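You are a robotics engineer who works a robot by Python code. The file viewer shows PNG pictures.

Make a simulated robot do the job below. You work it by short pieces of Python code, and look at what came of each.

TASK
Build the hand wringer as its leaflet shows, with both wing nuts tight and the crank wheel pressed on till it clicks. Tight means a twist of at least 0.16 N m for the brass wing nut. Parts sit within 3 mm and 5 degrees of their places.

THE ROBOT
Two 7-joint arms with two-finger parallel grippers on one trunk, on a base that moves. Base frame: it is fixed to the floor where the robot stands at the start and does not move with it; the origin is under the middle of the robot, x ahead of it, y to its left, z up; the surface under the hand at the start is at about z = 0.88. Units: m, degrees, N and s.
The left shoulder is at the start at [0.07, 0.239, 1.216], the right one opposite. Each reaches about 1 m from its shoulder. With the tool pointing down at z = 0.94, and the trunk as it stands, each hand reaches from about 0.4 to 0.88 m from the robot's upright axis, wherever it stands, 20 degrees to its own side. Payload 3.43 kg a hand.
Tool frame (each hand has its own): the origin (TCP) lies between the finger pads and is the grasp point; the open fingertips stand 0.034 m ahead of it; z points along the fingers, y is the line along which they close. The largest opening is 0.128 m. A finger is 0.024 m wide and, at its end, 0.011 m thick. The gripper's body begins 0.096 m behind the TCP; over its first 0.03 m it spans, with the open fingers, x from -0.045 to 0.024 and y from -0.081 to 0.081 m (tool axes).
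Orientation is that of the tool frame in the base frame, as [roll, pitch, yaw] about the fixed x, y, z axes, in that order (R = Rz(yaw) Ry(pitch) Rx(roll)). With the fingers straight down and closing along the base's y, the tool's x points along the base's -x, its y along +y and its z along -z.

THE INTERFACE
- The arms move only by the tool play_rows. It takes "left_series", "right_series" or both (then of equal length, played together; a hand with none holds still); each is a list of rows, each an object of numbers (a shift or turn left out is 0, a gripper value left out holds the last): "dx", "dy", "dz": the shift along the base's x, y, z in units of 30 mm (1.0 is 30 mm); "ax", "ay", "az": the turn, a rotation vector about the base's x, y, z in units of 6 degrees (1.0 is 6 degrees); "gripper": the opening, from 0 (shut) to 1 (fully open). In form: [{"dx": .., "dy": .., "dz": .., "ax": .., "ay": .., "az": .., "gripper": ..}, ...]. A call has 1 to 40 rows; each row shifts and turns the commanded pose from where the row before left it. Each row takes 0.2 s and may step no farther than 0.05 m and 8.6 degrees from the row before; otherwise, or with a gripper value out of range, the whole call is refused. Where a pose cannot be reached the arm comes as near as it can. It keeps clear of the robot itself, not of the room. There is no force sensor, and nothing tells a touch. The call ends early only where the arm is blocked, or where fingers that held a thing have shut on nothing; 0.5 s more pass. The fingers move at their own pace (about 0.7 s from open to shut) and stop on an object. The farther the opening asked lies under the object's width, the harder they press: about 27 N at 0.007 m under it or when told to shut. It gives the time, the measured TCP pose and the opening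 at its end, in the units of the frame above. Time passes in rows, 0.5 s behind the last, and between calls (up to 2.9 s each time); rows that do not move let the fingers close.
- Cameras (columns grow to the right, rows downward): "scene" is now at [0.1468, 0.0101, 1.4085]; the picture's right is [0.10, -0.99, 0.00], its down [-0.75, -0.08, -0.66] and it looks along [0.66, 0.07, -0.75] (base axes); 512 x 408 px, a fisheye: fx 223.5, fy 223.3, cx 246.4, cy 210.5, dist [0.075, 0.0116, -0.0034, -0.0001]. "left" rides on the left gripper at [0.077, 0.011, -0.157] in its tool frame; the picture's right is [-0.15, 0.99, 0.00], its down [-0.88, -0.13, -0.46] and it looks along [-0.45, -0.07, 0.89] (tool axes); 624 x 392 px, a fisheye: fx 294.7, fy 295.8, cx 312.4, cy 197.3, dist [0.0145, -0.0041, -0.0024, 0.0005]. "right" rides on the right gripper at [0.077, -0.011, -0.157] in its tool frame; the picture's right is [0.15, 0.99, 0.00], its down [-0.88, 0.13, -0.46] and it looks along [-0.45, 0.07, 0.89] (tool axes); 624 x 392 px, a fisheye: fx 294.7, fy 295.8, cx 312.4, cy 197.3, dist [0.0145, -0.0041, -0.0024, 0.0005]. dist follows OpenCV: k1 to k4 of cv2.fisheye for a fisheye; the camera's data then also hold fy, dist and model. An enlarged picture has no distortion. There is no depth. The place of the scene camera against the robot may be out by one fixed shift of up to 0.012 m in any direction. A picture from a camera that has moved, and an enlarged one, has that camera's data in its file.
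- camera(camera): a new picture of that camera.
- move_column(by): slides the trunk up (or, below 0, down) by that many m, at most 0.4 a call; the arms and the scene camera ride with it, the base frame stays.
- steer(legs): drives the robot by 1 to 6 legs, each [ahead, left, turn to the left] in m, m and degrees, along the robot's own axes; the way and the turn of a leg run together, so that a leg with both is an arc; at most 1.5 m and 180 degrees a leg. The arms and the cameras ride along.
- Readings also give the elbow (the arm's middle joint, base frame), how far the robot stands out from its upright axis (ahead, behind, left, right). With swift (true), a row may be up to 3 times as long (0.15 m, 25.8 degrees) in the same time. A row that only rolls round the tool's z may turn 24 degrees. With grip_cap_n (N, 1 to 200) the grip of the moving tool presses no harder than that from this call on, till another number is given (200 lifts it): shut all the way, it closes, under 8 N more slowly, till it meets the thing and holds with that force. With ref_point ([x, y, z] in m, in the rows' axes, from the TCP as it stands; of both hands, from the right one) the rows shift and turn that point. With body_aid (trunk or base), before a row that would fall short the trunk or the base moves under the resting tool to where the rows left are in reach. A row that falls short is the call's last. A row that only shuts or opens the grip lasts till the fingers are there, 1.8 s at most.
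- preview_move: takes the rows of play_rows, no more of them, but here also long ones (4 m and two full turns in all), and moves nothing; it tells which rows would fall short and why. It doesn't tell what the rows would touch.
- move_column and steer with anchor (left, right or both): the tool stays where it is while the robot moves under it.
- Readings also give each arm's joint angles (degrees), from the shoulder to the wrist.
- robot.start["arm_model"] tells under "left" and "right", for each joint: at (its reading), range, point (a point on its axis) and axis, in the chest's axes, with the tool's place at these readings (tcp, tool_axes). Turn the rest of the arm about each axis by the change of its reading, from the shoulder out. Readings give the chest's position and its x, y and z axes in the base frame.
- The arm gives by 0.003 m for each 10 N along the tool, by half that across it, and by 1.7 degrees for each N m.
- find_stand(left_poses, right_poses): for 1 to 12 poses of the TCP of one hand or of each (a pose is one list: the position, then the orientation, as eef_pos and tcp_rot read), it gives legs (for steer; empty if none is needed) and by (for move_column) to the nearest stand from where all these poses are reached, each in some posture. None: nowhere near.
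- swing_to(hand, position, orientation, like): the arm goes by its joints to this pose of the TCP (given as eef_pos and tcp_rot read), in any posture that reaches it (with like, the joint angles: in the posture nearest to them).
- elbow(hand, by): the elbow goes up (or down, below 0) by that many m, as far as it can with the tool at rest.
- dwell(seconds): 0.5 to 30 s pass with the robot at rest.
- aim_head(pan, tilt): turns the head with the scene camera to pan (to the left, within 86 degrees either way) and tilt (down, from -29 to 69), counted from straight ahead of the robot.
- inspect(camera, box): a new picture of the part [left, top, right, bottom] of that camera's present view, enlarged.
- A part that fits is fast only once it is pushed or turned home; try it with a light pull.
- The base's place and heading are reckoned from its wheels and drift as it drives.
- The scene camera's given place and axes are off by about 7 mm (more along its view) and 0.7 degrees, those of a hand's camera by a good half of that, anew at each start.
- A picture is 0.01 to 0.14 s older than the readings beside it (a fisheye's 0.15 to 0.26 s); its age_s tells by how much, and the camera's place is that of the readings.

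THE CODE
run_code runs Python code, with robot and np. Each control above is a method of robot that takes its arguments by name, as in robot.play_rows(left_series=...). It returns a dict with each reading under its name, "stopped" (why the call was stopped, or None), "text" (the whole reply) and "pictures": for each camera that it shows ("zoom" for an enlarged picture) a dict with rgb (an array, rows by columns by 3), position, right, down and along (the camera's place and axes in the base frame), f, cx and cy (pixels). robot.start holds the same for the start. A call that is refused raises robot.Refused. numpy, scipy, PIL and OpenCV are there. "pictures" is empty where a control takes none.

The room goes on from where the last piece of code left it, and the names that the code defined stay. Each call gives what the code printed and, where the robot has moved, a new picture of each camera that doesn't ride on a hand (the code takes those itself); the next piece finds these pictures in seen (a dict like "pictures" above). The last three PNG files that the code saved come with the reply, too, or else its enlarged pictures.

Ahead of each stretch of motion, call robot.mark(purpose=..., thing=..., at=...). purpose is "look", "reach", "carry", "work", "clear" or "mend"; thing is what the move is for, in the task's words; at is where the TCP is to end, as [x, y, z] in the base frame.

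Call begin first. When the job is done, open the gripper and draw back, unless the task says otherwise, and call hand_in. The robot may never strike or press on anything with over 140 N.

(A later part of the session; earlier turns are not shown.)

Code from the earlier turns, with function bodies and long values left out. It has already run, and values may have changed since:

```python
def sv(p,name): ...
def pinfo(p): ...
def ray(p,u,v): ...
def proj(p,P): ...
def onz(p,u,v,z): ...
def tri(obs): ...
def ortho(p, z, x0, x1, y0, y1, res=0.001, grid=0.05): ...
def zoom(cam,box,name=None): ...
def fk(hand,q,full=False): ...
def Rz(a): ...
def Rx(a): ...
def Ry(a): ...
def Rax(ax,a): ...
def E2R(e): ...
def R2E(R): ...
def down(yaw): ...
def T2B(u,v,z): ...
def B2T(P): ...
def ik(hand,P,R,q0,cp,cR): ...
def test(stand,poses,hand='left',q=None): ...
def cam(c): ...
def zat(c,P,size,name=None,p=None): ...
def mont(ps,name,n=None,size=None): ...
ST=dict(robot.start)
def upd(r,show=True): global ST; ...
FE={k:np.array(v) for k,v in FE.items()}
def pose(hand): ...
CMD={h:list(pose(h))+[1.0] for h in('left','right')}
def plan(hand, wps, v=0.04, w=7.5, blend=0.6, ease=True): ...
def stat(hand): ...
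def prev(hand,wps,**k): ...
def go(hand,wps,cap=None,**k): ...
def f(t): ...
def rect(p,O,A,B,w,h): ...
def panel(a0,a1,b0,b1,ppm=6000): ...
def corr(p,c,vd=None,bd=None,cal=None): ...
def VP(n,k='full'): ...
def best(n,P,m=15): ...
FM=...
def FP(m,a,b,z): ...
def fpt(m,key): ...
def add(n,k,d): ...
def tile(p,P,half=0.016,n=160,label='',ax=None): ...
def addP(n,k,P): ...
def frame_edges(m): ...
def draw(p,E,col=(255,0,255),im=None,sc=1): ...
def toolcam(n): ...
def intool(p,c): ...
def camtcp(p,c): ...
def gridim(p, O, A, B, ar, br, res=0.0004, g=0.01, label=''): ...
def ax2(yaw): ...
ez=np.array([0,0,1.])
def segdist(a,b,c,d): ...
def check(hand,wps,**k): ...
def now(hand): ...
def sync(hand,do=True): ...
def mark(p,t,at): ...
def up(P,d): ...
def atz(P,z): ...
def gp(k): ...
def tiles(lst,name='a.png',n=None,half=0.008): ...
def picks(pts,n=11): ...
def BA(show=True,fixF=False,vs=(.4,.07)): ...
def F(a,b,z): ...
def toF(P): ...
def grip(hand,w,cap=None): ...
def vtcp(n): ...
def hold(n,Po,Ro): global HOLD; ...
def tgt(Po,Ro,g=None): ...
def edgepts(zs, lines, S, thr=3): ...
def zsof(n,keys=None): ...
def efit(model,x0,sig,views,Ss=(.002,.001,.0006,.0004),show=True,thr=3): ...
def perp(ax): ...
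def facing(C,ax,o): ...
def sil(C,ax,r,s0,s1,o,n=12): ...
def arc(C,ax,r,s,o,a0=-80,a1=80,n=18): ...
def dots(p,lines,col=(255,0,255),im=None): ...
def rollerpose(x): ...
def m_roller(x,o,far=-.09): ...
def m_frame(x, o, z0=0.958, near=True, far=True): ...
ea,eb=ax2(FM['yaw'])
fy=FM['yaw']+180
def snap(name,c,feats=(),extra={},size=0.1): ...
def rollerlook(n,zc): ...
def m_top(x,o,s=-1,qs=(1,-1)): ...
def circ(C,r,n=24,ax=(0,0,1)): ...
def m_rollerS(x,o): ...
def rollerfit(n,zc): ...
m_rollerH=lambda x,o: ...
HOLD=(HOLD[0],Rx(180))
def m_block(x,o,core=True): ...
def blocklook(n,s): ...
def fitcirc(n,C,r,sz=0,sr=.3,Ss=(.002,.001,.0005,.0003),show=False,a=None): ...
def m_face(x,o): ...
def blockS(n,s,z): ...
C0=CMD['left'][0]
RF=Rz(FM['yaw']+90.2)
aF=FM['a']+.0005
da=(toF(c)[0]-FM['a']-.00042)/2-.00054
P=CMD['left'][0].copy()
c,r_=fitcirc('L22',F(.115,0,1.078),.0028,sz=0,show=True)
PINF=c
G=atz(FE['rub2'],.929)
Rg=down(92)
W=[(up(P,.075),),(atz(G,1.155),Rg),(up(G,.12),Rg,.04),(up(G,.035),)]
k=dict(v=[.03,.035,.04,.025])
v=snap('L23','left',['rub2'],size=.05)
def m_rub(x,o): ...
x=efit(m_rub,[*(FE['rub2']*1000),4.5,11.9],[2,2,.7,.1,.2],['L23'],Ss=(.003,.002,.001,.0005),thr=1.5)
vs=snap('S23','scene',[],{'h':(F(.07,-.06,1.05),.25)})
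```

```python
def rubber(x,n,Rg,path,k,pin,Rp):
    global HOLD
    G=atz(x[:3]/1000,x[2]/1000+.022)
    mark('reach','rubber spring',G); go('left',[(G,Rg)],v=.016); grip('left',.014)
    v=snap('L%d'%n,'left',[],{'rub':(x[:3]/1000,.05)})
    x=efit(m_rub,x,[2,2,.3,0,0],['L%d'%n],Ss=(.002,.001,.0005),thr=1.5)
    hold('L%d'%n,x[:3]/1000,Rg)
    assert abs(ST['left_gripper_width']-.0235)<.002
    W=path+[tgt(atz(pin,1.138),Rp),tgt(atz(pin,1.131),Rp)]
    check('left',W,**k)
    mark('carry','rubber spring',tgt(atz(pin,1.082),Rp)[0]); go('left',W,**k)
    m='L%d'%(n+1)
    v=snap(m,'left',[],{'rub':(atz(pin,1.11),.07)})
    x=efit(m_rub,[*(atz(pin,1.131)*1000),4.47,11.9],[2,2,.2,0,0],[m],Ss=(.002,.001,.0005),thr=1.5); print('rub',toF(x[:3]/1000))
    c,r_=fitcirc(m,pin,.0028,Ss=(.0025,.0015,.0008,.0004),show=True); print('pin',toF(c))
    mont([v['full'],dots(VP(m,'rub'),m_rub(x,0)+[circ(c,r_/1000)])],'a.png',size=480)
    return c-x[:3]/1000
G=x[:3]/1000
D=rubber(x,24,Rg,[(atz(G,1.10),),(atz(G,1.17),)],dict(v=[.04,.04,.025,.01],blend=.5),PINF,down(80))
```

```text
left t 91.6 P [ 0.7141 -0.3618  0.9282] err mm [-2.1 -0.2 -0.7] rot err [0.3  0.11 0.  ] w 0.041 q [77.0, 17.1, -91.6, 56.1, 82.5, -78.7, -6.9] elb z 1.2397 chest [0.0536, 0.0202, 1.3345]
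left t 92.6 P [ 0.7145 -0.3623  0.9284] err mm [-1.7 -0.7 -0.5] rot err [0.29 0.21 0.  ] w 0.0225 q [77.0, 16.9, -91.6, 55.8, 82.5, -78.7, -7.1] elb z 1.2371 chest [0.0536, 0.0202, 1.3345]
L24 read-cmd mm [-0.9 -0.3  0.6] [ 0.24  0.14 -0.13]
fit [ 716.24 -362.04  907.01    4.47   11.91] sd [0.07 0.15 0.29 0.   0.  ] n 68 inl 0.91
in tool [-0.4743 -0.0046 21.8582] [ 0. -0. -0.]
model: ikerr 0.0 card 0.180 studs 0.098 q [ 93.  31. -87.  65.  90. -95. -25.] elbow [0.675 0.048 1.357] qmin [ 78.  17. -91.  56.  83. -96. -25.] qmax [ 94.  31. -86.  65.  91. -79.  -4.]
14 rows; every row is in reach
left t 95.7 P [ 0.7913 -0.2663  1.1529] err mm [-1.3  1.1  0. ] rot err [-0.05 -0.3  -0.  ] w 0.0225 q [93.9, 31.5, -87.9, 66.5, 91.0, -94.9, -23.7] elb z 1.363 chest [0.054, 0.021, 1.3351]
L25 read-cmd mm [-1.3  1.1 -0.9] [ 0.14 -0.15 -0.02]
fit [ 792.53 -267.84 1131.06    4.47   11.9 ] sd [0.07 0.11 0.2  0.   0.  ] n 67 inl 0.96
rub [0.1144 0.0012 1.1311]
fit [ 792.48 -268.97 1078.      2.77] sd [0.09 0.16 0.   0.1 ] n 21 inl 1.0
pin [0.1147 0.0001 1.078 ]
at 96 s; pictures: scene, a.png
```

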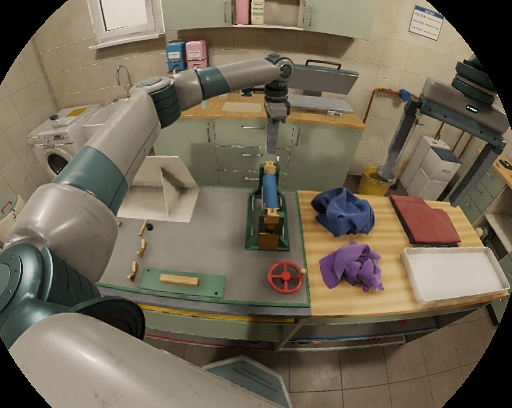

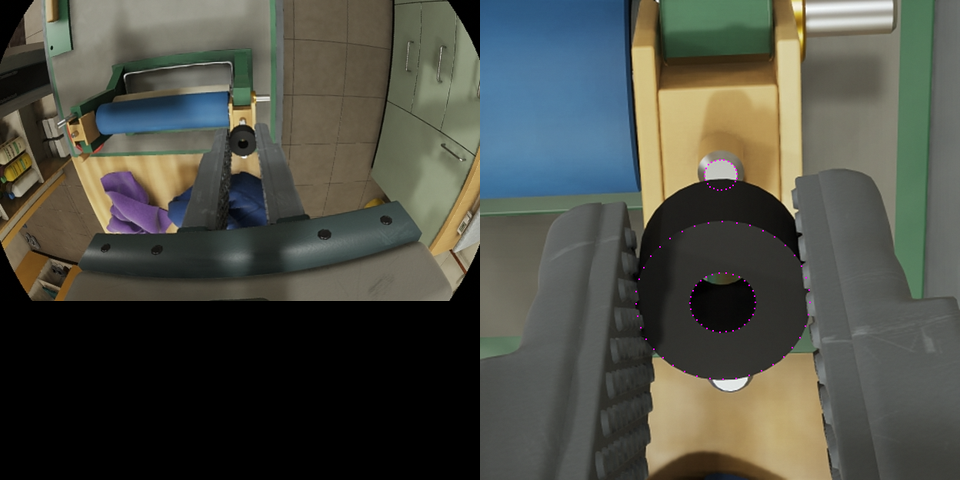

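```python
def rubdown(D,n,s):
    P=CMD['left'][0]+atz(D,0)
    mark('carry','rubber spring',up(P,-.0495))
    go('left',[(up(P,-.015),),(up(P,-.032),),(up(P,-.0495),)],v=[.015,.012,.005],blend=.3)
    vs=snap('S%d'%n,'scene',[],{'near':(F(s*.115,0,1.07),.1)}); v=snap('L%d'%n,'left',[],{'rub':(F(s*.115,0,1.085),.07)})
    mont([v['z']['rub'],vs['z']['near']],'a.png',size=480)
rubdown(D,26,1)
```

```text
left t 97.8 P [ 0.7909 -0.2684  1.1031] err mm [-1.6  0.1 -0.3] rot err [-0.03 -0.2   0.  ] w 0.0225 q [89.7, 31.5, -87.9, 66.8, 88.8, -91.4, -23.5] elb z 1.3348 chest [0.0535, 0.0209, 1.335]
L26 read-cmd mm [-1.   1.7 -0.7] [ 0.03 -0.15  0.07]
at 98 s; pictures: scene, a.png
```

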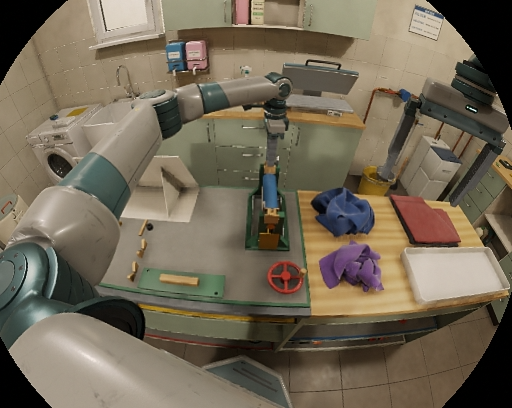

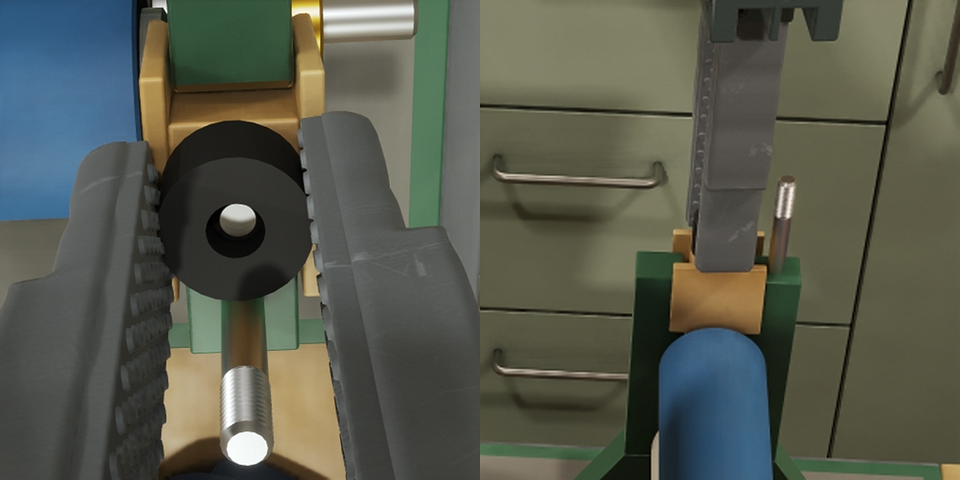

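```python
P=CMD['left'][0].copy()
mark('clear','rubber spring',up(P,.05)); grip('left',.04)
G=atz(FE['rub1'],.930); Rg=down(76)
W=[(up(P,.05),),(F(-.09,.16,1.16),Rg),(F(-.13,.38,1.07),),(up(G,.06)-.025*ea,),(up(G,.032),)]
k=dict(v=[.025,.045,.045,.035,.02],blend=.5)
check('left',W,**k)
mark('reach','rubber spring',G); go('left',W,**k)
v=snap('L27','left',['rub1','nut2'],size=.05)
x=efit(m_rub,[*(FE['rub1']*1000),4.47,11.9],[2,2,.7,0,0],['L27'],Ss=(.003,.002,.001,.0005),thr=1.5)
vs=snap('S27','scene',[],{'far':(F(.115,0,1.06),.1),'near':(F(-.115,0,1.06),.1)})
mont([v['full'],dots(VP('L27','rub1'),m_rub(x,0)),vs['z']['far']],'a.png',size=480)
```

```text
left t 98.2 P [ 0.7918 -0.2676  1.1033] err mm [-0.7  0.9 -0.1] rot err [ 0.1  -0.02 -0.  ] w 0.0397 q [89.5, 31.6, -87.9, 66.9, 88.7, -91.3, -23.5] elb z 1.3348 chest [0.054, 0.0209, 1.3351]
model: ikerr 0.0 card 0.091 studs 0.249 q [  78.   90. -100.  110.   82.  -69.  -41.] elbow [0.565 0.46  1.323] qmin [  78.   31. -100.   65.   82.  -96.  -41.] qmax [ 94.  94. -85. 129.  96. -69.  -4.]
20 rows; every row is in reach
left t 103.4 P [0.7353 0.1984 0.9631] err mm [-0.5  1.9  1.1] rot err [-0.19  0.05  0.  ] w 0.0397 q [73.8, 90.5, -95.8, 111.2, 81.7, -69.1, -40.6] elb z 1.3243 chest [0.0534, 0.0248, 1.3344]
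L27 read-cmd mm [-1.5  1.6  0.1] [-0.14  0.04  0.05]
not in view nut2
fit [736.73 195.84 908.41   4.47  11.9 ] sd [0.09 0.21 0.54 0.   0.  ] n 69 inl 0.99
at 103 s; pictures: scene, a.png
```

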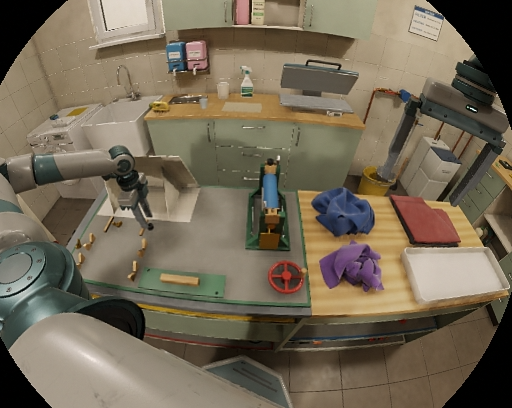

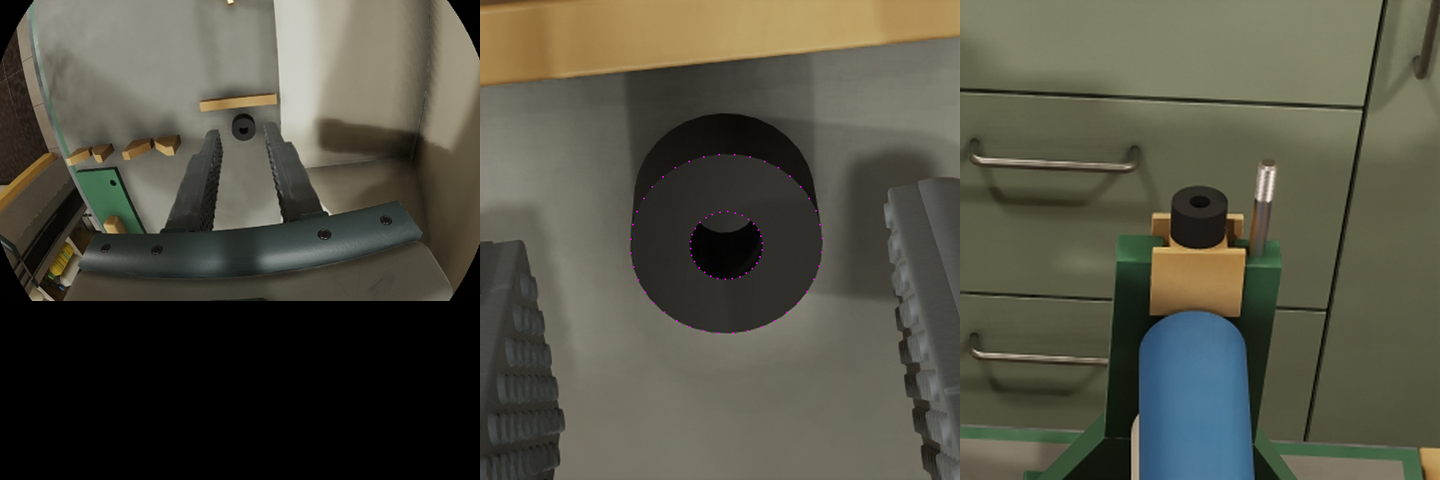

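```python
addP('L27','rub1',x[:3]/1000)
G=x[:3]/1000; PINN=F(-.1142,.0002,1.078)
D=rubber(x,28,Rg,[(atz(G,.975)-.005*ea,),(F(-.125,.38,1.06),),(F(-.118,.13,1.17),)],dict(v=[.025,.04,.045,.04,.01],blend=.5),PINN,down(76))
```

```text
left t 104.5 P [0.7354 0.1954 0.9307] err mm [-1.3 -0.4  0.3] rot err [-0.19  0.05  0.  ] w 0.0397 q [70.7, 88.6, -97.6, 109.0, 80.1, -64.6, -40.1] elb z 1.315 chest [0.0536, 0.0248, 1.3344]
left t 105.0 P [0.7357 0.1968 0.93  ] err mm [-1.   1.  -0.4] rot err [-0.17  0.15  0.1 ] w 0.0221 q [70.7, 88.6, -97.6, 108.8, 80.2, -64.6, -40.2] elb z 1.315 chest [0.0535, 0.0248, 1.3344]
L28 read-cmd mm [-0.8  0.6 -1.6] [-0.21  0.11  0.13]
fit [736.59 195.07 908.49   4.47  11.9 ] sd [0.08 0.14 0.28 0.   0.  ] n 66 inl 0.94
in tool [-0.7858  0.0462 21.9105] [-0.  0. -0.]
model: ikerr 0.0 card 0.083 studs 0.283 q [ 92.  39. -83. 113.  94. -97.  11.] elbow [0.686 0.11  1.348] qmin [ 71.  39. -97. 109.  81. -98. -40.] qmax [ 93.  93. -81. 130.  97. -66.  11.]
17 rows; every row is in reach
left t 109.5 P [ 0.5715 -0.2068  1.1535] err mm [-0.9 -0.9  0.6] rot err [-0.17  0.15 -0.  ] w 0.0221 q [94.0, 39.4, -86.3, 113.9, 95.2, -94.2, 12.1] elb z 1.3627 chest [0.0526, 0.0221, 1.3363]
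L29 read-cmd mm [ 0.7 -0.2  0.6] [-0.17  0.1   0.11]
fit [ 572.23 -206.7  1131.04    4.47   11.9 ] sd [0.07 0.11 0.19 0.   0.  ] n 69 inl 0.9
rub [-0.1142  0.0001  1.131 ]
fit [ 570.88 -204.63 1078.      2.8 ] sd [0.07 0.07 0.   0.05] n 36 inl 1.0
pin [-0.1161  0.0018  1.078 ]
at 109 s; pictures: scene, a.png
```

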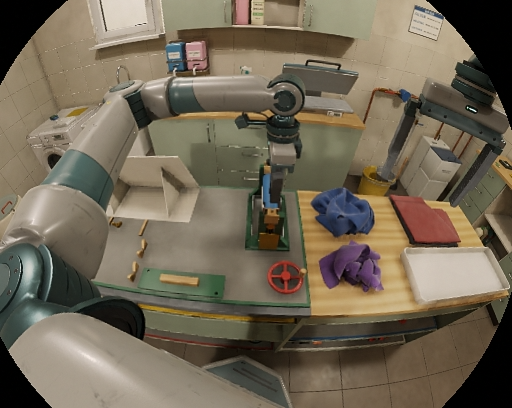

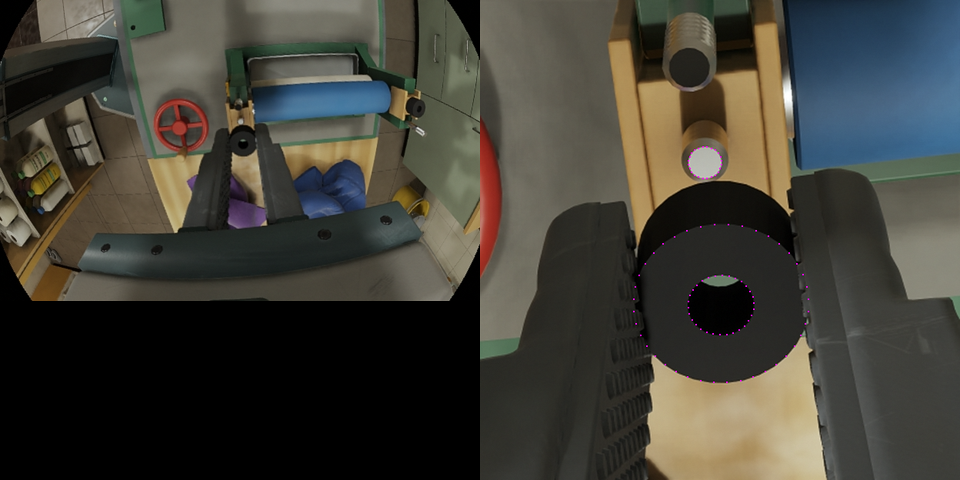

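```python
s0,_=fitcirc('L29',up(FE['studN'],.001)+atz(D,0)*.6,.003,Ss=(.001,.0005),show=True); pin0=atz(PINN,1.131)+D
P=CMD['left'][0]+atz(D,0)
mark('carry','rubber spring',up(P,-.0495))
go('left',[(up(P,-.015),),(up(P,-.033),)],v=[.015,.012],blend=.3)
v=snap('L30','left',[],{'rub':(F(-.115,.008,1.095),.07)})
s1,_=fitcirc('L30',s0,.003,Ss=(.0015,.001,.0005),show=True); print(toF(s0),toF(s1))
mont([dots(VP('L29','rub'),[circ(s0,.003)]),dots(VP('L30','rub'),[circ(s1,.003)])],'a.png',size=400)
```

```text
fit [ 577.63 -182.23 1102.12    2.94] sd [0.07 0.07 0.   0.05] n 36 inl 1.0
left t 110.8 P [ 0.5693 -0.2032  1.1207] err mm [-1.8  0.6  0.8] rot err [-0.19  0.05  0.1 ] w 0.0221 q [92.2, 39.9, -88.9, 115.1, 92.3, -91.3, 12.5] elb z 1.3502 chest [0.0515, 0.0215, 1.3339]
L30 read-cmd mm [0.2 1.5 0.1] [-0.18  0.01  0.21]
fit [ 577.27 -182.95 1102.12    3.08] sd [0.16 0.21 0.   0.14] n 19 inl 0.63
[-0.1157  0.0251  1.1021] [-0.1158  0.0244  1.1021]
at 111 s; pictures: scene, a.png
```

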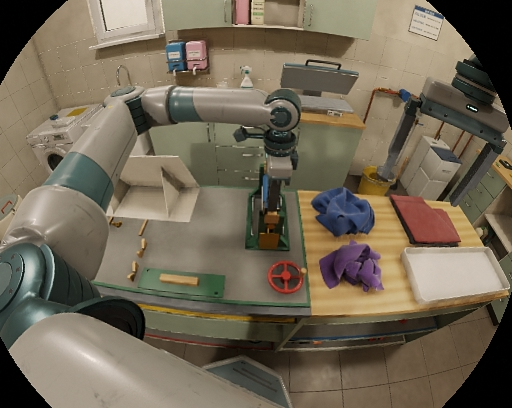

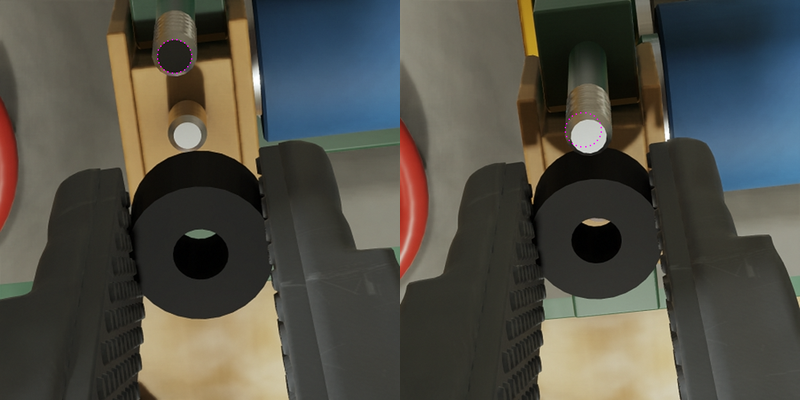

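```python
s1,_=fitcirc('L30',s1+.0008*ea-.0008*eb,.003,Ss=(.001,.0005,.0003),show=True); print(toF(s1),(s1-s0)*1000)
P=CMD['left'][0]+(s1-s0)*0.8
go('left',[(up(P,-.002),),(up(P,-.0165),)],v=[.003,.005],blend=.2)
vs=snap('S31','scene',[],{'near':(F(-.115,0,1.07),.1),'bar':((FE['holeL']+FE['holeR'])/2,.16)}); v=snap('L31','left',['studF'],{'rub':(F(-.115,0,1.085),.07)},size=.05)
mont([v['z']['rub'],vs['z']['near']],'a.png',size=400)
BC=(FE['holeL']+FE['holeR'])/2; d=FE['holeL']-FE['holeR']; by=np.degrees(np.arctan2(d[1],d[0]))+np.degrees(np.arctan2(FM['sb'],FM['a'])); print(BC,toF(BC),by,np.linalg.norm(d),np.linalg.norm(FE['studF']-FE['studN']))
ba,bb=ax2(by)
mont([gridim(VP(n,k),atz(BC,.915),ba,bb,(.075,-.075),(-.03,.03),res=.0003,g=.01,label=n) for n,k in(('S31','bar'),('L1','tray'),('L0','bar'))],'b.png')
```

```text
fit [ 577.66 -184.38 1102.12    2.98] sd [0.07 0.07 0.   0.05] n 36 inl 1.0
[-0.115   0.0231  1.1021] [ 0.0382 -2.1549  0.    ]
left t 112.4 P [ 0.5702 -0.2054  1.1039] err mm [-0.9  0.1  0.5] rot err [-0.29  0.07  0.  ] w 0.0221 q [90.7, 39.7, -89.5, 115.0, 90.5, -90.3, 12.5] elb z 1.3368 chest [0.0514, 0.0214, 1.3339]
L31 read-cmd mm [ 0.4  0.8 -0.2] [-0.25 -0.07  0.11]
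[0.4943 0.09   0.899 ] [-0.2699  0.2644  0.899 ] 73.54148482221689 0.23527036126769954 0.2351440866700529
at 112 s; pictures: scene, a.png, b.png
```

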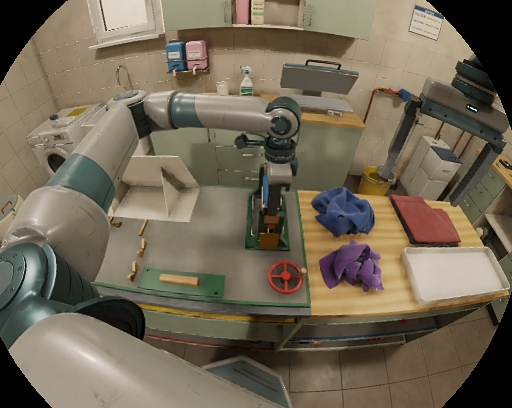

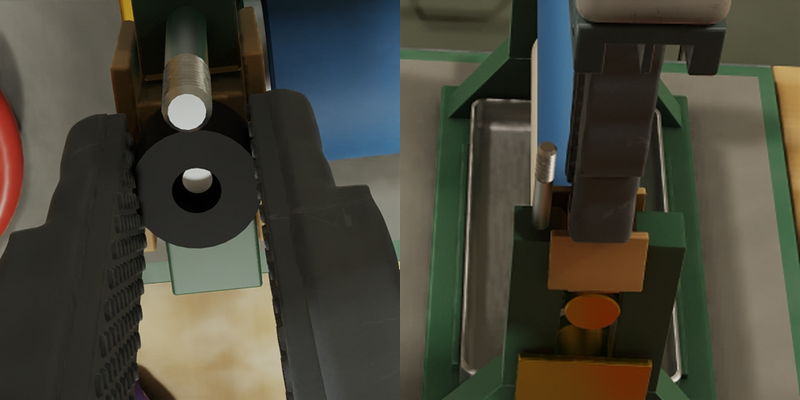

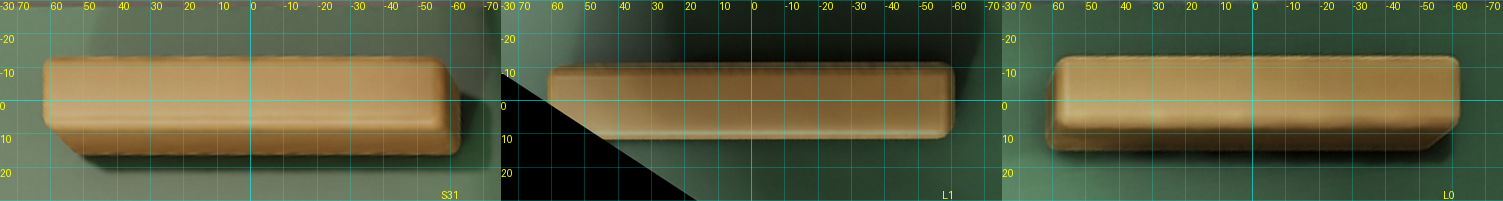

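```python
P=CMD['left'][0].copy()
mark('clear','rubber spring',up(P,.11)); grip('left',.04)
z0=ST['chest position'][2]
r=upd(robot.move_column(by=0.11),False)
for h in CMD: CMD[h][0]=up(CMD[h][0],.11)
stat('left'); sync('left',False); sync('right')
G=atz(BC,.9365); Rg=down(by)
W=[(F(-.19,.17,1.11),Rg),(up(G,.07)+.012*ea,),(up(G,.035),)]
k=dict(v=[.045,.04,.02],blend=.5)
check('left',W,**k)
```

```text
left t 112.9 P [ 0.5697 -0.206   1.1024] err mm [-1.4 -0.5 -1. ] rot err [ 0.29 -0.07  0.  ] w 0.0398 q [90.7, 39.4, -89.7, 114.6, 90.6, -90.6, 12.5] elb z 1.34 chest [0.0515, 0.0213, 1.3339]
left t 114.9 P [ 0.5696 -0.2059  1.2129] err mm [-1.5 -0.4 -0.5] rot err [ 0.29 -0.07  0.  ] w 0.0398 q [90.8, 39.4, -89.7, 114.7, 90.7, -90.6, 12.5] elb z 1.4498 chest [0.0543, 0.0214, 1.444]
true-cmd mm [ 0.78  0.68 -0.47] deg [0.29 0.   0.13]
true-cmd mm [-0.2  -1.42 -1.47] deg [-0.01 -0.05 -0.01]
model: ikerr 0.0 card 0.268 studs 0.291 q [  59.   72. -109.  139.   45.  -69.   13.] elbow [0.624 0.367 1.351] qmin [  59.   41. -109.  116.   45.  -90.   10.] qmax [ 90.  73. -90. 142.  90. -69.  13.]
13 rows; every row is in reach
at 115 s; pictures: scene
```

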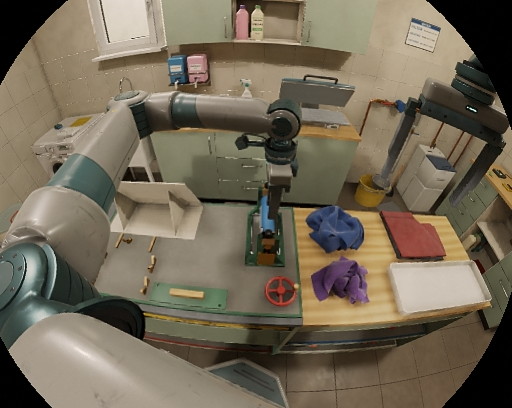

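```python
v=snap('L32','left',['studN','studF','hub'],size=.05)
mont([v['z']['studN'],v['z']['studF']],'b.png',size=300)
mark('reach','top plate',G); go('left',W,**k)
v=snap('L33','left',['holeL','holeR'],{'mid':(BC+.03*ba,.18)},size=.05)
def m_bar(x,o,far=True):
    C=np.array(x[:3])/1000;R=Rz(x[3])@Ry(x[4])@Rx(x[5]); P=lambda a,b,z=0:C+R@np.array([a,b,z])/1000
    return [circ(P(115,-24.8),x[7]/1000,30)]+([circ(P(-115,24.8),x[7]/1000,30)] if far else [])+[np.linspace(P(5,s*x[6]),P(120,s*x[6]),24) for s in(1,-1)]
x=efit(m_bar,[*(BC*1000),by,0,0,35.9,5.1],[2,2,1,1,0,0,.5,.2],['L33'],Ss=(.003,.002,.001,.0005))
mont([v['full'],dots(VP('L33','holeL'),m_bar(x,0)),dots(VP('L33','holeR'),m_bar(x,0)),dots(VP('L33','mid'),m_bar(x,0))],'a.png',size=440)
```

```text
L32 read-cmd mm [ 0.8  0.7 -0.5] [0.29 0.   0.13]
left t 118.6 P [0.4932 0.0909 0.9716] err mm [-1.1  0.9  0.1] rot err [-0.12 -0.07 -0.24] w 0.0398 q [57.5, 72.0, -107.4, 139.7, 43.8, -69.3, 12.7] elb z 1.3487 chest [0.0535, 0.0241, 1.4446]
L33 read-cmd mm [-0.1  2.2 -0.9] [-0.14  0.04 -0.14]
fit [494.06  87.41 898.36  73.84   0.     0.    36.14   4.9 ] sd [0.06 0.14 0.2  0.04 0.   0.   0.06 0.07] n 102 inl 0.82
at 119 s; pictures: scene, b.png, a.png
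```

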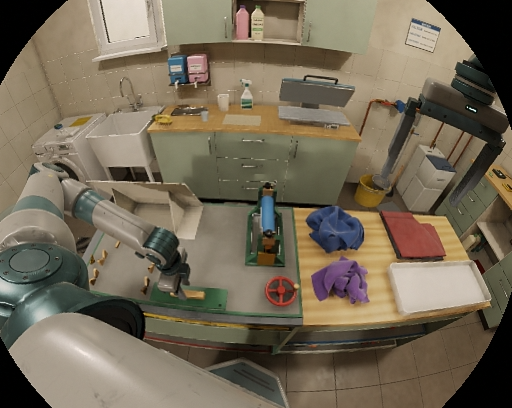

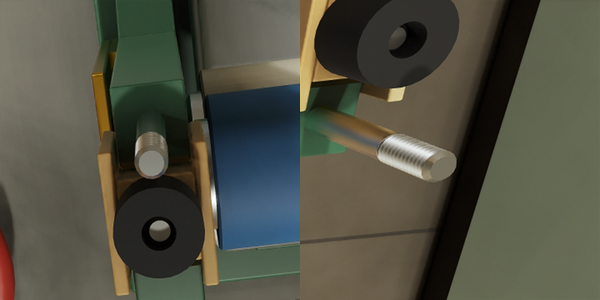

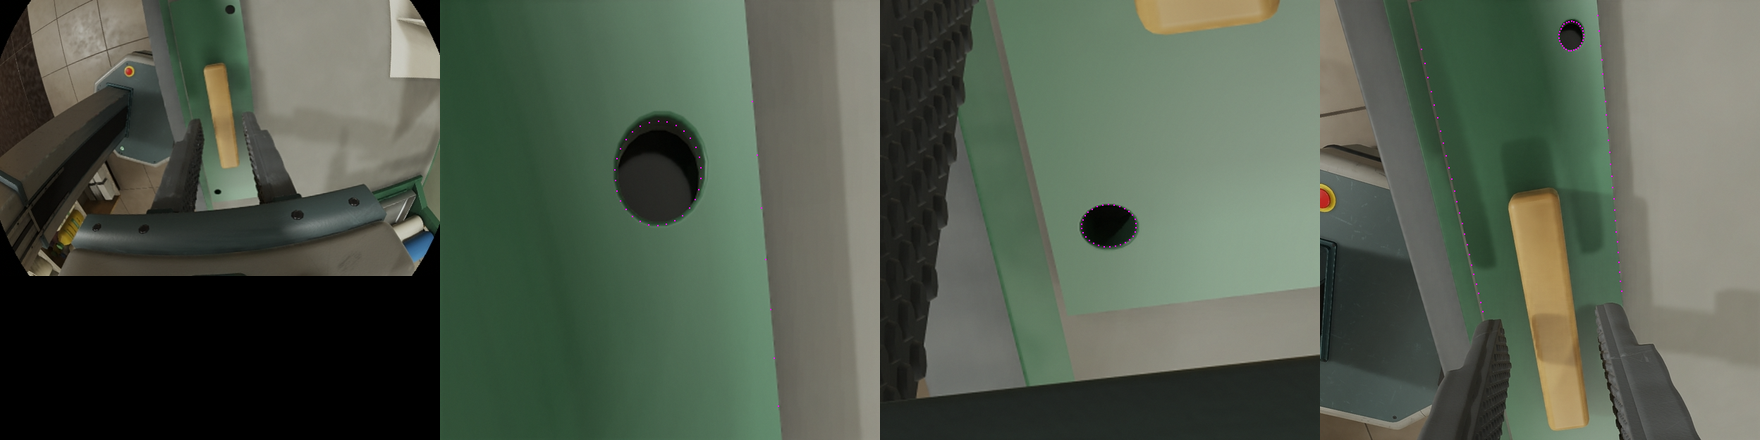

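```python
x=efit(m_bar,[494.2,88.0,898.4,73.8,0,0,36.1,5.3],[2,2,1,1,0,0,.5,.2],['L33'],Ss=(.0006,.0004))
G=atz(x[:3]/1000,.9365); by=x[3]; Rg=down(by)
mark('reach','top plate',G); go('left',[(G,Rg)],v=.016); grip('left',.010)
v=snap('L34','left',['holeL'],{'mid':(BC+.05*ba,.14)},size=.05)
m_barH=lambda x,o:m_bar(x,o,False)
x=efit(m_barH,x,[2,2,.5,1,0,0,0,0],['L34'],Ss=(.0015,.0008,.0004))
hold('L34',x[:3]/1000,Rz(x[3]))
dots(VP('L34','holeL'),m_barH(x,0)).resize((312,312)).save('b.png')
assert abs(ST['left_gripper_width']-.022)<.002
C0=CMD['left'][0]; RF=Rz(fy+.15)
W=[(up(C0,.04)+.008*ea,),tgt(F(-.2,.24,1.03),Rz(by+10)),tgt(F(-.09,.15,1.13),Rz(by+60)),tgt(F(0,0.02,1.14),RF),tgt(F(-.0005,0,1.132),RF),tgt(F(-.0005,0,1.115),RF)]
k=dict(v=[.02,.04,.04,.035,.02,.01],blend=.5)
check('left',W,**k)
mark('carry','top plate',tgt(F(0,0,1.088),RF)[0]); go('left',W,**k)
v=snap('L35','left',[],{'near':(F(-.115,.025,1.11),.045),'mid':(F(-.05,0,1.115),.14)})
vs=snap('S35','scene',[],{'near':(F(-.113,0,1.09),.11),'far':(F(.113,0,1.09),.11)})
vr=snap('R35','right',[],{'near':(F(-.113,0,1.09),.13)})
mont([v['z']['near'],vs['z']['near'],vs['z']['far'],vr['z']['near']],'a.png',size=440)
```

```text
fit [494.11  87.74 898.63  73.79   0.     0.    36.1    5.13] sd [0.06 0.09 0.22 0.04 0.   0.   0.06 0.07] n 98 inl 0.89
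left t 119.8 P [0.4938 0.0874 0.9353] err mm [-0.3 -0.3 -1.2] rot err [-0.16  0.15  0.01] w 0.0398 q [55.2, 69.1, -109.6, 135.0, 40.4, -66.0, 14.5] elb z 1.3355 chest [0.0543, 0.0234, 1.4454]
left t 120.4 P [0.4941 0.0876 0.9352] err mm [-0.  -0.1 -1.3] rot err [-0.16  0.15  0.01] w 0.0217 q [55.2, 69.1, -109.6, 134.9, 40.5, -65.8, 14.3] elb z 1.3355 chest [0.0542, 0.0234, 1.4453]
L34 read-cmd mm [ 0.8  3.1 -0.6] [-0.08  0.17  0.15]
fit [494.    87.77 898.82  73.58   0.     0.    36.1    5.13] sd [0.1  0.14 0.24 0.08 0.   0.   0.   0.  ] n 78 inl 0.85
in tool [-0.0076 -0.1108 37.6776] [180.     0.     0.21]
model: ikerr 0.0 card 0.254 studs 0.288 q [ 84.  37. -89.  92.  85. -88.  81.] elbow [0.684 0.1   1.406] qmin [  56.   37. -109.   92.   42.  -89.   12.] qmax [ 85.  73. -88. 139.  86. -67.  81.]
21 rows; every row is in reach
left t 125.6 P [ 0.6814 -0.237   1.1533] err mm [-0.2  0.6  0.6] rot err [ 0.03  0.1  -0.27] w 0.0217 q [84.5, 38.1, -89.1, 93.7, 85.3, -87.7, 81.2] elb z 1.4102 chest [0.0541, 0.0212, 1.4419]
L35 read-cmd mm [-0.6  0.4 -0.6] [-0.04  0.1  -0.23]
R35 read-cmd mm [-0.3  0.6  0.7] [-0.02  0.04 -0.03]
at 126 s; pictures: scene, b.png, a.png
```

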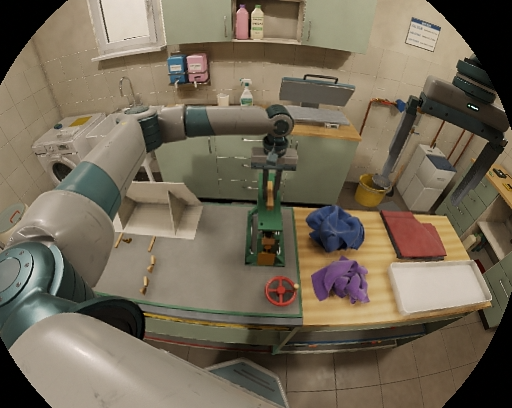

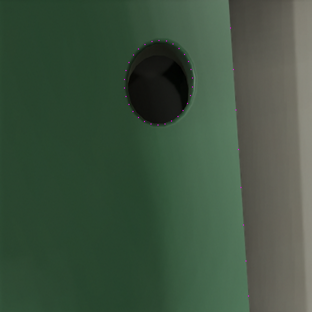

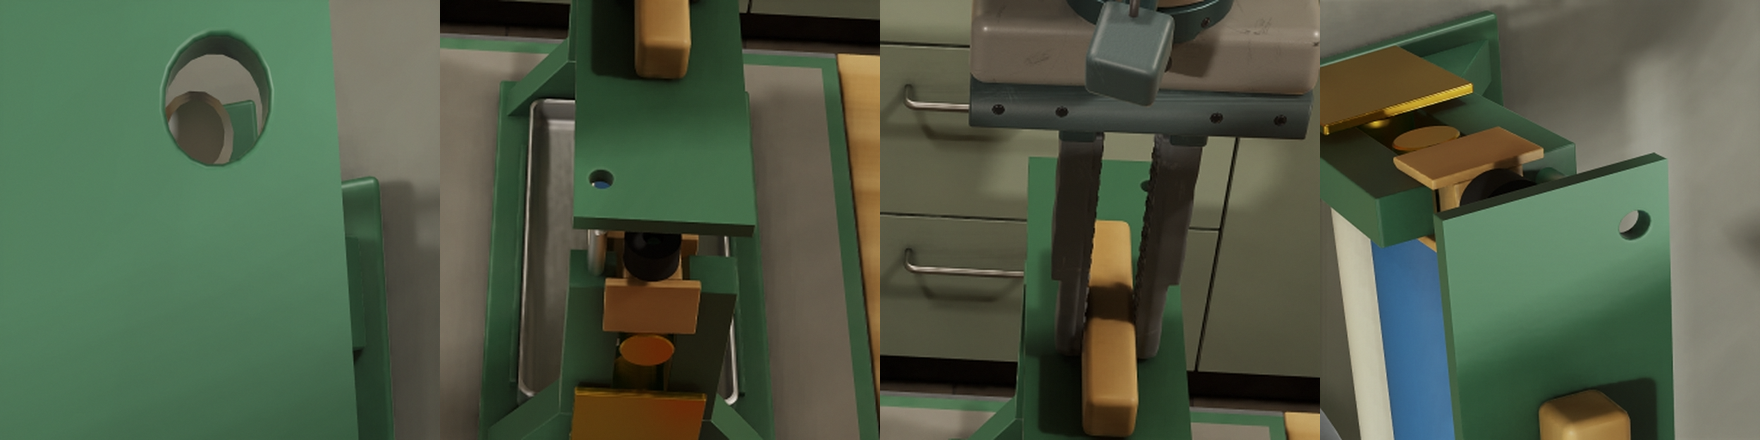

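```python
def m_barS(x,o):
    C=F(*(np.array(x[:3])/1000));R=Rz(fy+x[3])@Ry(x[4])@Rx(x[5]); P=lambda a,b,z=0:C+R@np.array([a,b,z])/1000
    return [circ(P(115,-24.8),.00513,30)]+[np.linspace(P(-125,s*36.1),P(125,s*36.1),44) for s in(1,-1)]+[np.linspace(P(s*x[6],-34),P(s*x[6],34),20) for s in(1,-1)]
vs=snap('S35','scene',[],{'mid':(F(0,0,1.11),.11)})
xs=efit(m_barS,[0,0,1114,0,0,0,135],[2,2,1,1,.3,0,1],['S35'],Ss=(.003,.002,.001,.0007))
ys=efit(lambda x,o:m_frame(x,o,z0=1.0,far=False),[0,0,0,0,114.9,9.9,35.9,13,0,0],[2,2,0,0,0,0,0,0,0,0],['S35'],Ss=(.002,.001,.0007))
xl=efit(m_barH,[*(F(-.0005,0,1.115)*1000),fy+.15,0,0,36.1,5.13],[1,1,.5,.5,.3,0,0,0],['L35'],Ss=(.001,.0005)); C=xl[:3]/1000; print(toF(C+Rz(xl[3])@Ry(xl[4])@[.115,-.0248,0]),xl[3]-fy)
mont([gridim(VP('L35','near'),F(-.115,.025,z),eb,ea,(.008,-.008),(.008,-.008),res=.00005,g=.002) for z in(1.115,1.1021)]+[dots(VP('S35',k),m_barS(xs,0)+m_frame(ys,VP('S35')['position'],far=False)) for k in('near','far')],'a.png')
```

```text
fit [   0.97    0.52 1114.48   -0.02   -0.15    0.    134.78] sd [0.54 0.07 0.55 0.04 0.08 0.   0.17] n 128 inl 0.63
fit [ -0.02  -0.37   0.     0.   114.9    9.9   35.9   13.     0.     0.  ] sd [0.1  0.06 0.   0.   0.   0.   0.   0.   0.   0.  ] n 63 inl 0.56
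fit [ 681.79 -237.83 1114.98  164.32   -0.18    0.     36.1     5.13] sd [0.13 0.1  0.31 0.08 0.23 0.   0.   0.  ] n 78 inl 0.96
[-0.1153  0.0246  1.1154] 0.10449788215237277
at 126 s; pictures: none, as the robot has not moved
```

```python
mont([gridim(VP('L35','near'),F(-.115,.025,z),eb,ea,(.008,-.008),(.008,-.008),res=.00005,g=.002) for z in(1.115,1.1021)]+[dots(VP('S35',k),m_barS(xs,0)+m_frame(ys,VP('S35')['position'],far=False)) for k in('near','far')],'a.png',size=420)
```

```text
at 126 s; pictures: a.png
```

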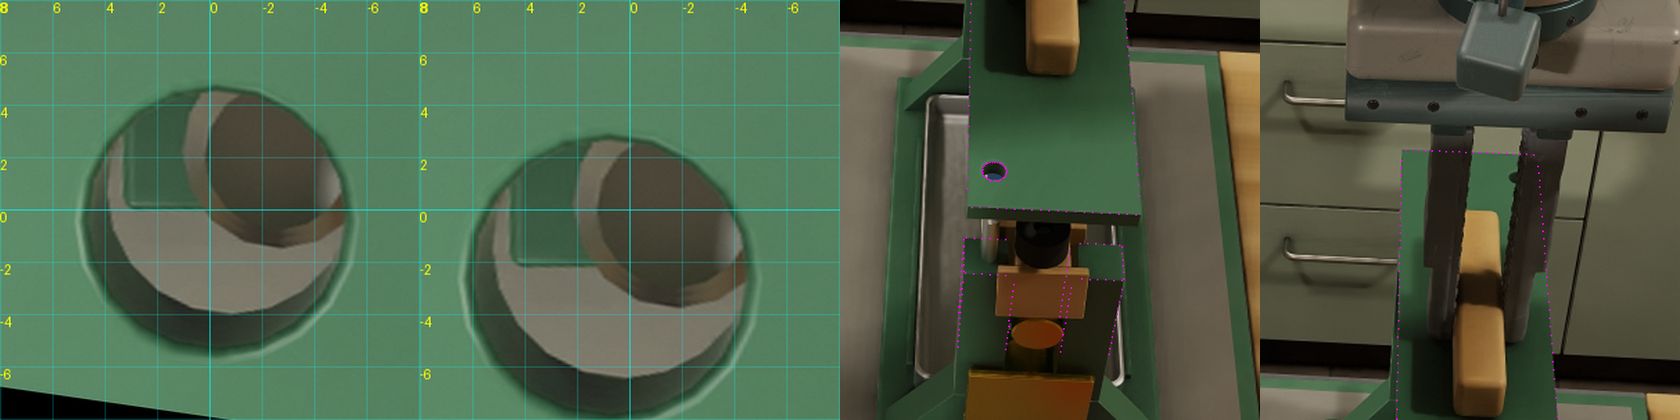

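```python
P=CMD['left'][0]+.0002*ea-.0012*eb
mark('carry','top plate',up(P,-.027))
go('left',[(up(P,-.003),),(up(P,-.014),)],v=[.003,.004],blend=.2)
v=snap('L36','left',[],{'near':(F(-.115,.025,1.10),.045)});vs=snap('S36','scene',[],{'near':(F(-.113,0,1.09),.11),'far':(F(.113,0,1.09),.11),'mid':(F(0,0,1.1),.11)})
xs=efit(m_barS,[0,0,1101,0,0,0,134.8],[1,2,2,1,2,0,0],['S36'],Ss=(.004,.002,.001,.0007))
mont([v['z']['near'],vs['z']['near'],vs['z']['far']],'a.png',size=400)
if abs(xs[4])<.6 and abs(xs[2]-1101)<1.5:
    go('left',[(up(P,-.027),)],v=.006)
    v=snap('L37','left',[],{'near':(F(-.115,.025,1.10),.045)});vs=snap('S37','scene',[],{'near':(F(-.113,0,1.09),.11),'far':(F(.113,0,1.09),.11),'mid':(F(0,0,1.1),.11)})
    xs=efit(m_barS,[0,0,1088,0,0,0,134.8],[1,2,2,1,2,0,0],['S37'],Ss=(.004,.002,.001,.0007))
    mont([v['z']['near'],vs['z']['near'],vs['z']['far']],'a.png',size=400)
```

```text
left t 127.2 P [ 0.681  -0.2378  1.1396] err mm [-0.5  1.1  0.9] rot err [ 0.12  0.07 -0.27] w 0.0217 q [83.3, 37.9, -89.3, 93.4, 84.4, -86.8, 81.1] elb z 1.4001 chest [0.0541, 0.0212, 1.4419]
L36 read-cmd mm [-2.   2.7  0.6] [ 0.09  0.07 -0.18]
fit [  -0.58    0.47 1101.14   -0.02   -0.14    0.    134.8 ] sd [0.5  0.07 0.52 0.03 0.06 0.   0.  ] n 129 inl 0.65
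left t 128.5 P [ 0.6802 -0.2364  1.1255] err mm [-1.3  2.5 -0.2] rot err [-0.03 -0.1  -0.27] w 0.0217 q [82.2, 37.8, -89.6, 93.2, 83.2, -85.8, 81.2] elb z 1.393 chest [0.0538, 0.0212, 1.442]
L37 read-cmd mm [-2.6  2.3  0.3] [-0.11 -0.11 -0.22]
fit [  -0.31   -0.19 1088.62   -0.03    0.07    0.    134.8 ] sd [0.49 0.07 0.53 0.04 0.07 0.   0.  ] n 116 inl 0.74
at 129 s; pictures: scene, a.png
```

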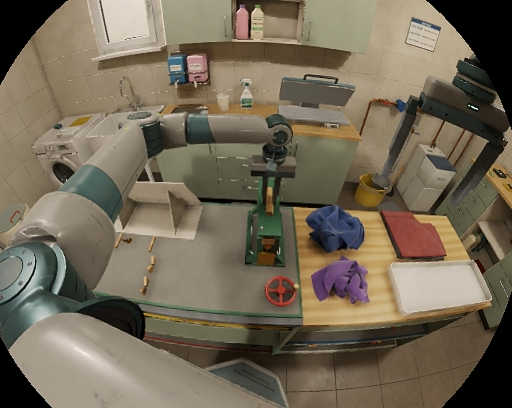

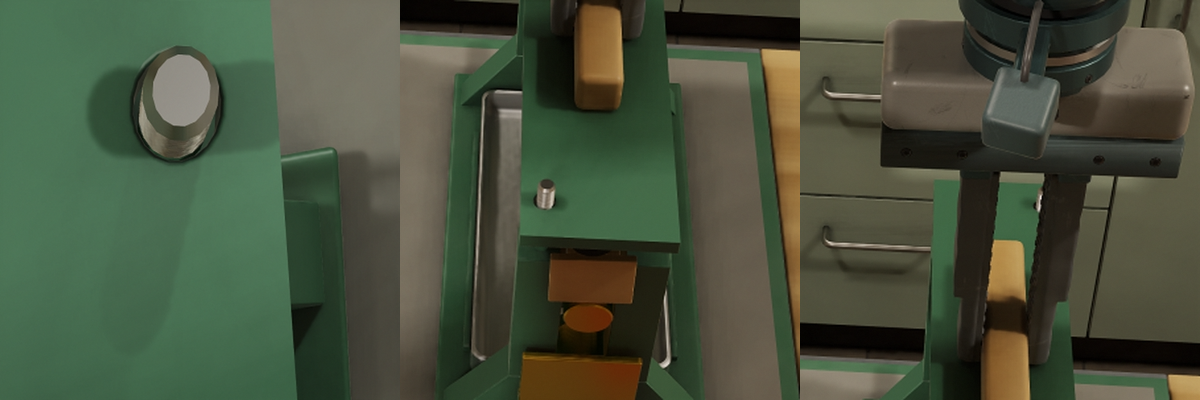

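```python
ims=[gridim(best(n,FE[k]),up(FE[k],.010),[0,1,0],[1,0,0],(.025,-.025),(.025,-.025),res=.000125,g=.005,label=n+k) for n,k in(('L19','nut2'),('L7','nut2'),('L19','nut1'),('R0','nut1'))]
mont(ims,'a.png')
gridim(best('L11',FE['nut2']),FE['nut2'],ax2(82)[0],ez,(.025,-.025),(.016,-.018),res=.0001,g=.005).save('b.png')
for dz in(0,-.003,-.01):
    try: print(dz,robot.preview_move(left_series=[{'az':-4,'dz':dz}])['text'])
    except robot.Refused as e: print(dz,'refused',e)
```

```text
0 every row is in reach
-0.003 every row is in reach
-0.01 every row is in reach
at 129 s; pictures: scene, a.png, b.png
```

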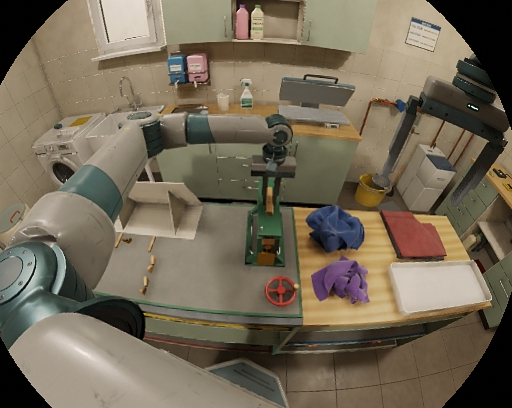

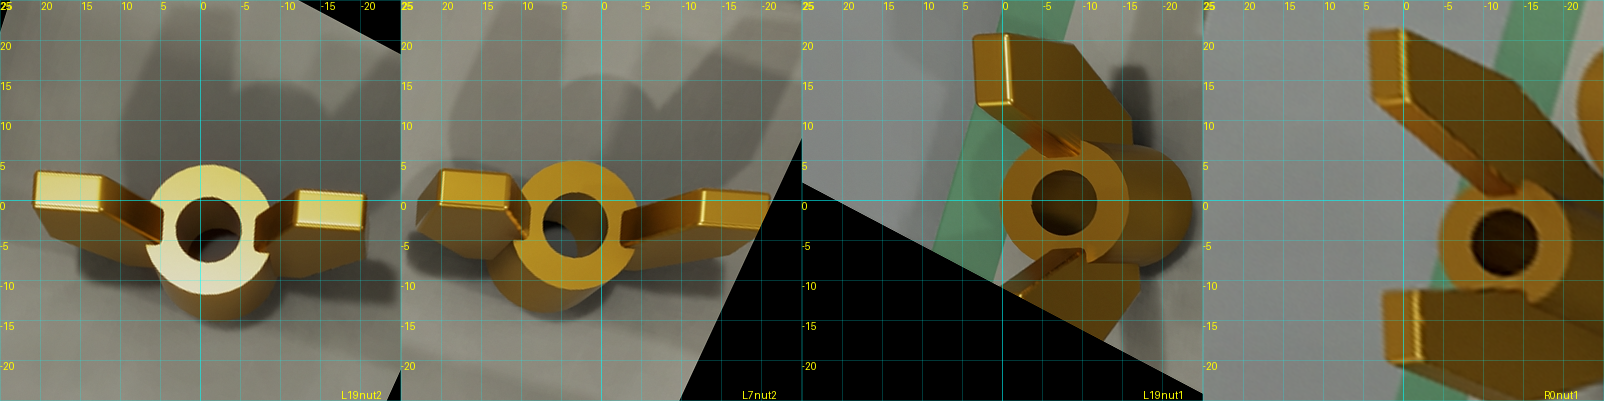

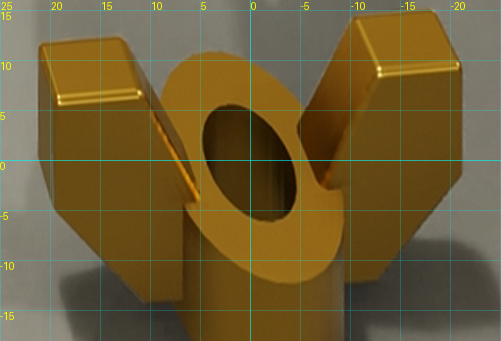

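```python
P=CMD['left'][0].copy()
mark('clear','top plate',up(P,.05)); grip('left',.04)
G=up(FE['nut2'],.026); Rg=down(85.7)
W=[(up(P,.05),),(F(-.09,.18,1.18),down(135)),(F(-.14,.5,1.07),Rg,.032),(up(G,.06)-.025*ea,),(up(G,.032),)]
k=dict(v=[.025,.045,.045,.035,.02],blend=.5)
check('left',W,**k)
mark('reach','wing nut',G); go('left',W,**k)
def m_nut(x,o,hub=True):
    C=np.array(x[:3])/1000;R=Rz(x[3])@Ry(x[4])@Rx(x[5]); P=lambda a,b,z=0:C+R@np.array([a,b,z])/1000
    L=[np.array([P(4.25*np.cos(t),4.25*np.sin(t)) for t in np.linspace(0,2*np.pi,30,endpoint=False)])]
    for s in(1,-1):
        if hub: L.append(np.array([P(8.35*np.cos(t),s*8.35*np.sin(t)) for t in np.radians(np.linspace(35,145,12))]))
        L+=[np.linspace(P(s*13,q*2.4,x[6]),P(s*20,q*2.4,x[6]),6) for q in(1,-1)]+[np.linspace(P(s*20.7,-1.7,x[6]),P(s*20.7,1.7,x[6]),4)]
    return L
v=snap('L38','left',['nut2','nut1'],size=.06)
x=efit(m_nut,[*(FE['nut2']*1000),85.7,0,0,10],[2,2,.7,3,0,0,.3],['L38'],Ss=(.003,.002,.001,.0005))
vs=snap('S38','scene',[],{'near':(F(-.113,0,1.09),.11),'far':(F(.113,0,1.09),.11),'mid':(F(0,0,1.1),.11)})
xs=efit(m_barS,[0,0,1088,0,0,0,134.8],[1,2,2,1,2,0,0],['S38'],Ss=(.003,.002,.001,.0007))
mont([v['full'],dots(VP('L38','nut2'),m_nut(x,0)),vs['z']['near'],vs['z']['far']],'a.png',size=440)
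```

```text
left t 129.3 P [ 0.6808 -0.2367  1.1278] err mm [-0.7  2.2  2.1] rot err [-0.12 -0.07 -0.27] w 0.0397 q [82.1, 37.8, -89.6, 93.0, 83.3, -85.8, 81.0] elb z 1.393 chest [0.0534, 0.0211, 1.4427]
model: ikerr 0.0 card 0.096 studs 0.270 q [  68.   90. -110.   89.   91.  -48.  -55.] elbow [0.558 0.466 1.423] qmin [  68.   37. -110.   89.   80.  -89.  -55.] qmax [ 86. 102. -88. 126.  91. -48.  80.]
21 rows; every row is in reach
left t 134.5 P [0.7706 0.3323 0.9627] err mm [-1.5  1.2  0.1] rot err [0.21 0.18 0.1 ] w 0.033 q [66.5, 90.7, -108.4, 89.9, 90.2, -48.1, -54.0] elb z 1.4274 chest [0.0541, 0.0241, 1.4453]
L38 read-cmd mm [-0.3  1.3 -0.9] [0.17 0.17 0.03]
fit [772.4  330.02 905.13  85.7    0.     0.    10.15] sd [0.07 0.26 0.62 0.26 0.   0.   0.25] n 85 inl 0.94
fit [  -0.37    0.13 1088.63    0.1    -0.06    0.    134.8 ] sd [0.45 0.06 0.47 0.03 0.07 0.   0.  ] n 137 inl 0.66
at 135 s; pictures: scene, a.png
```

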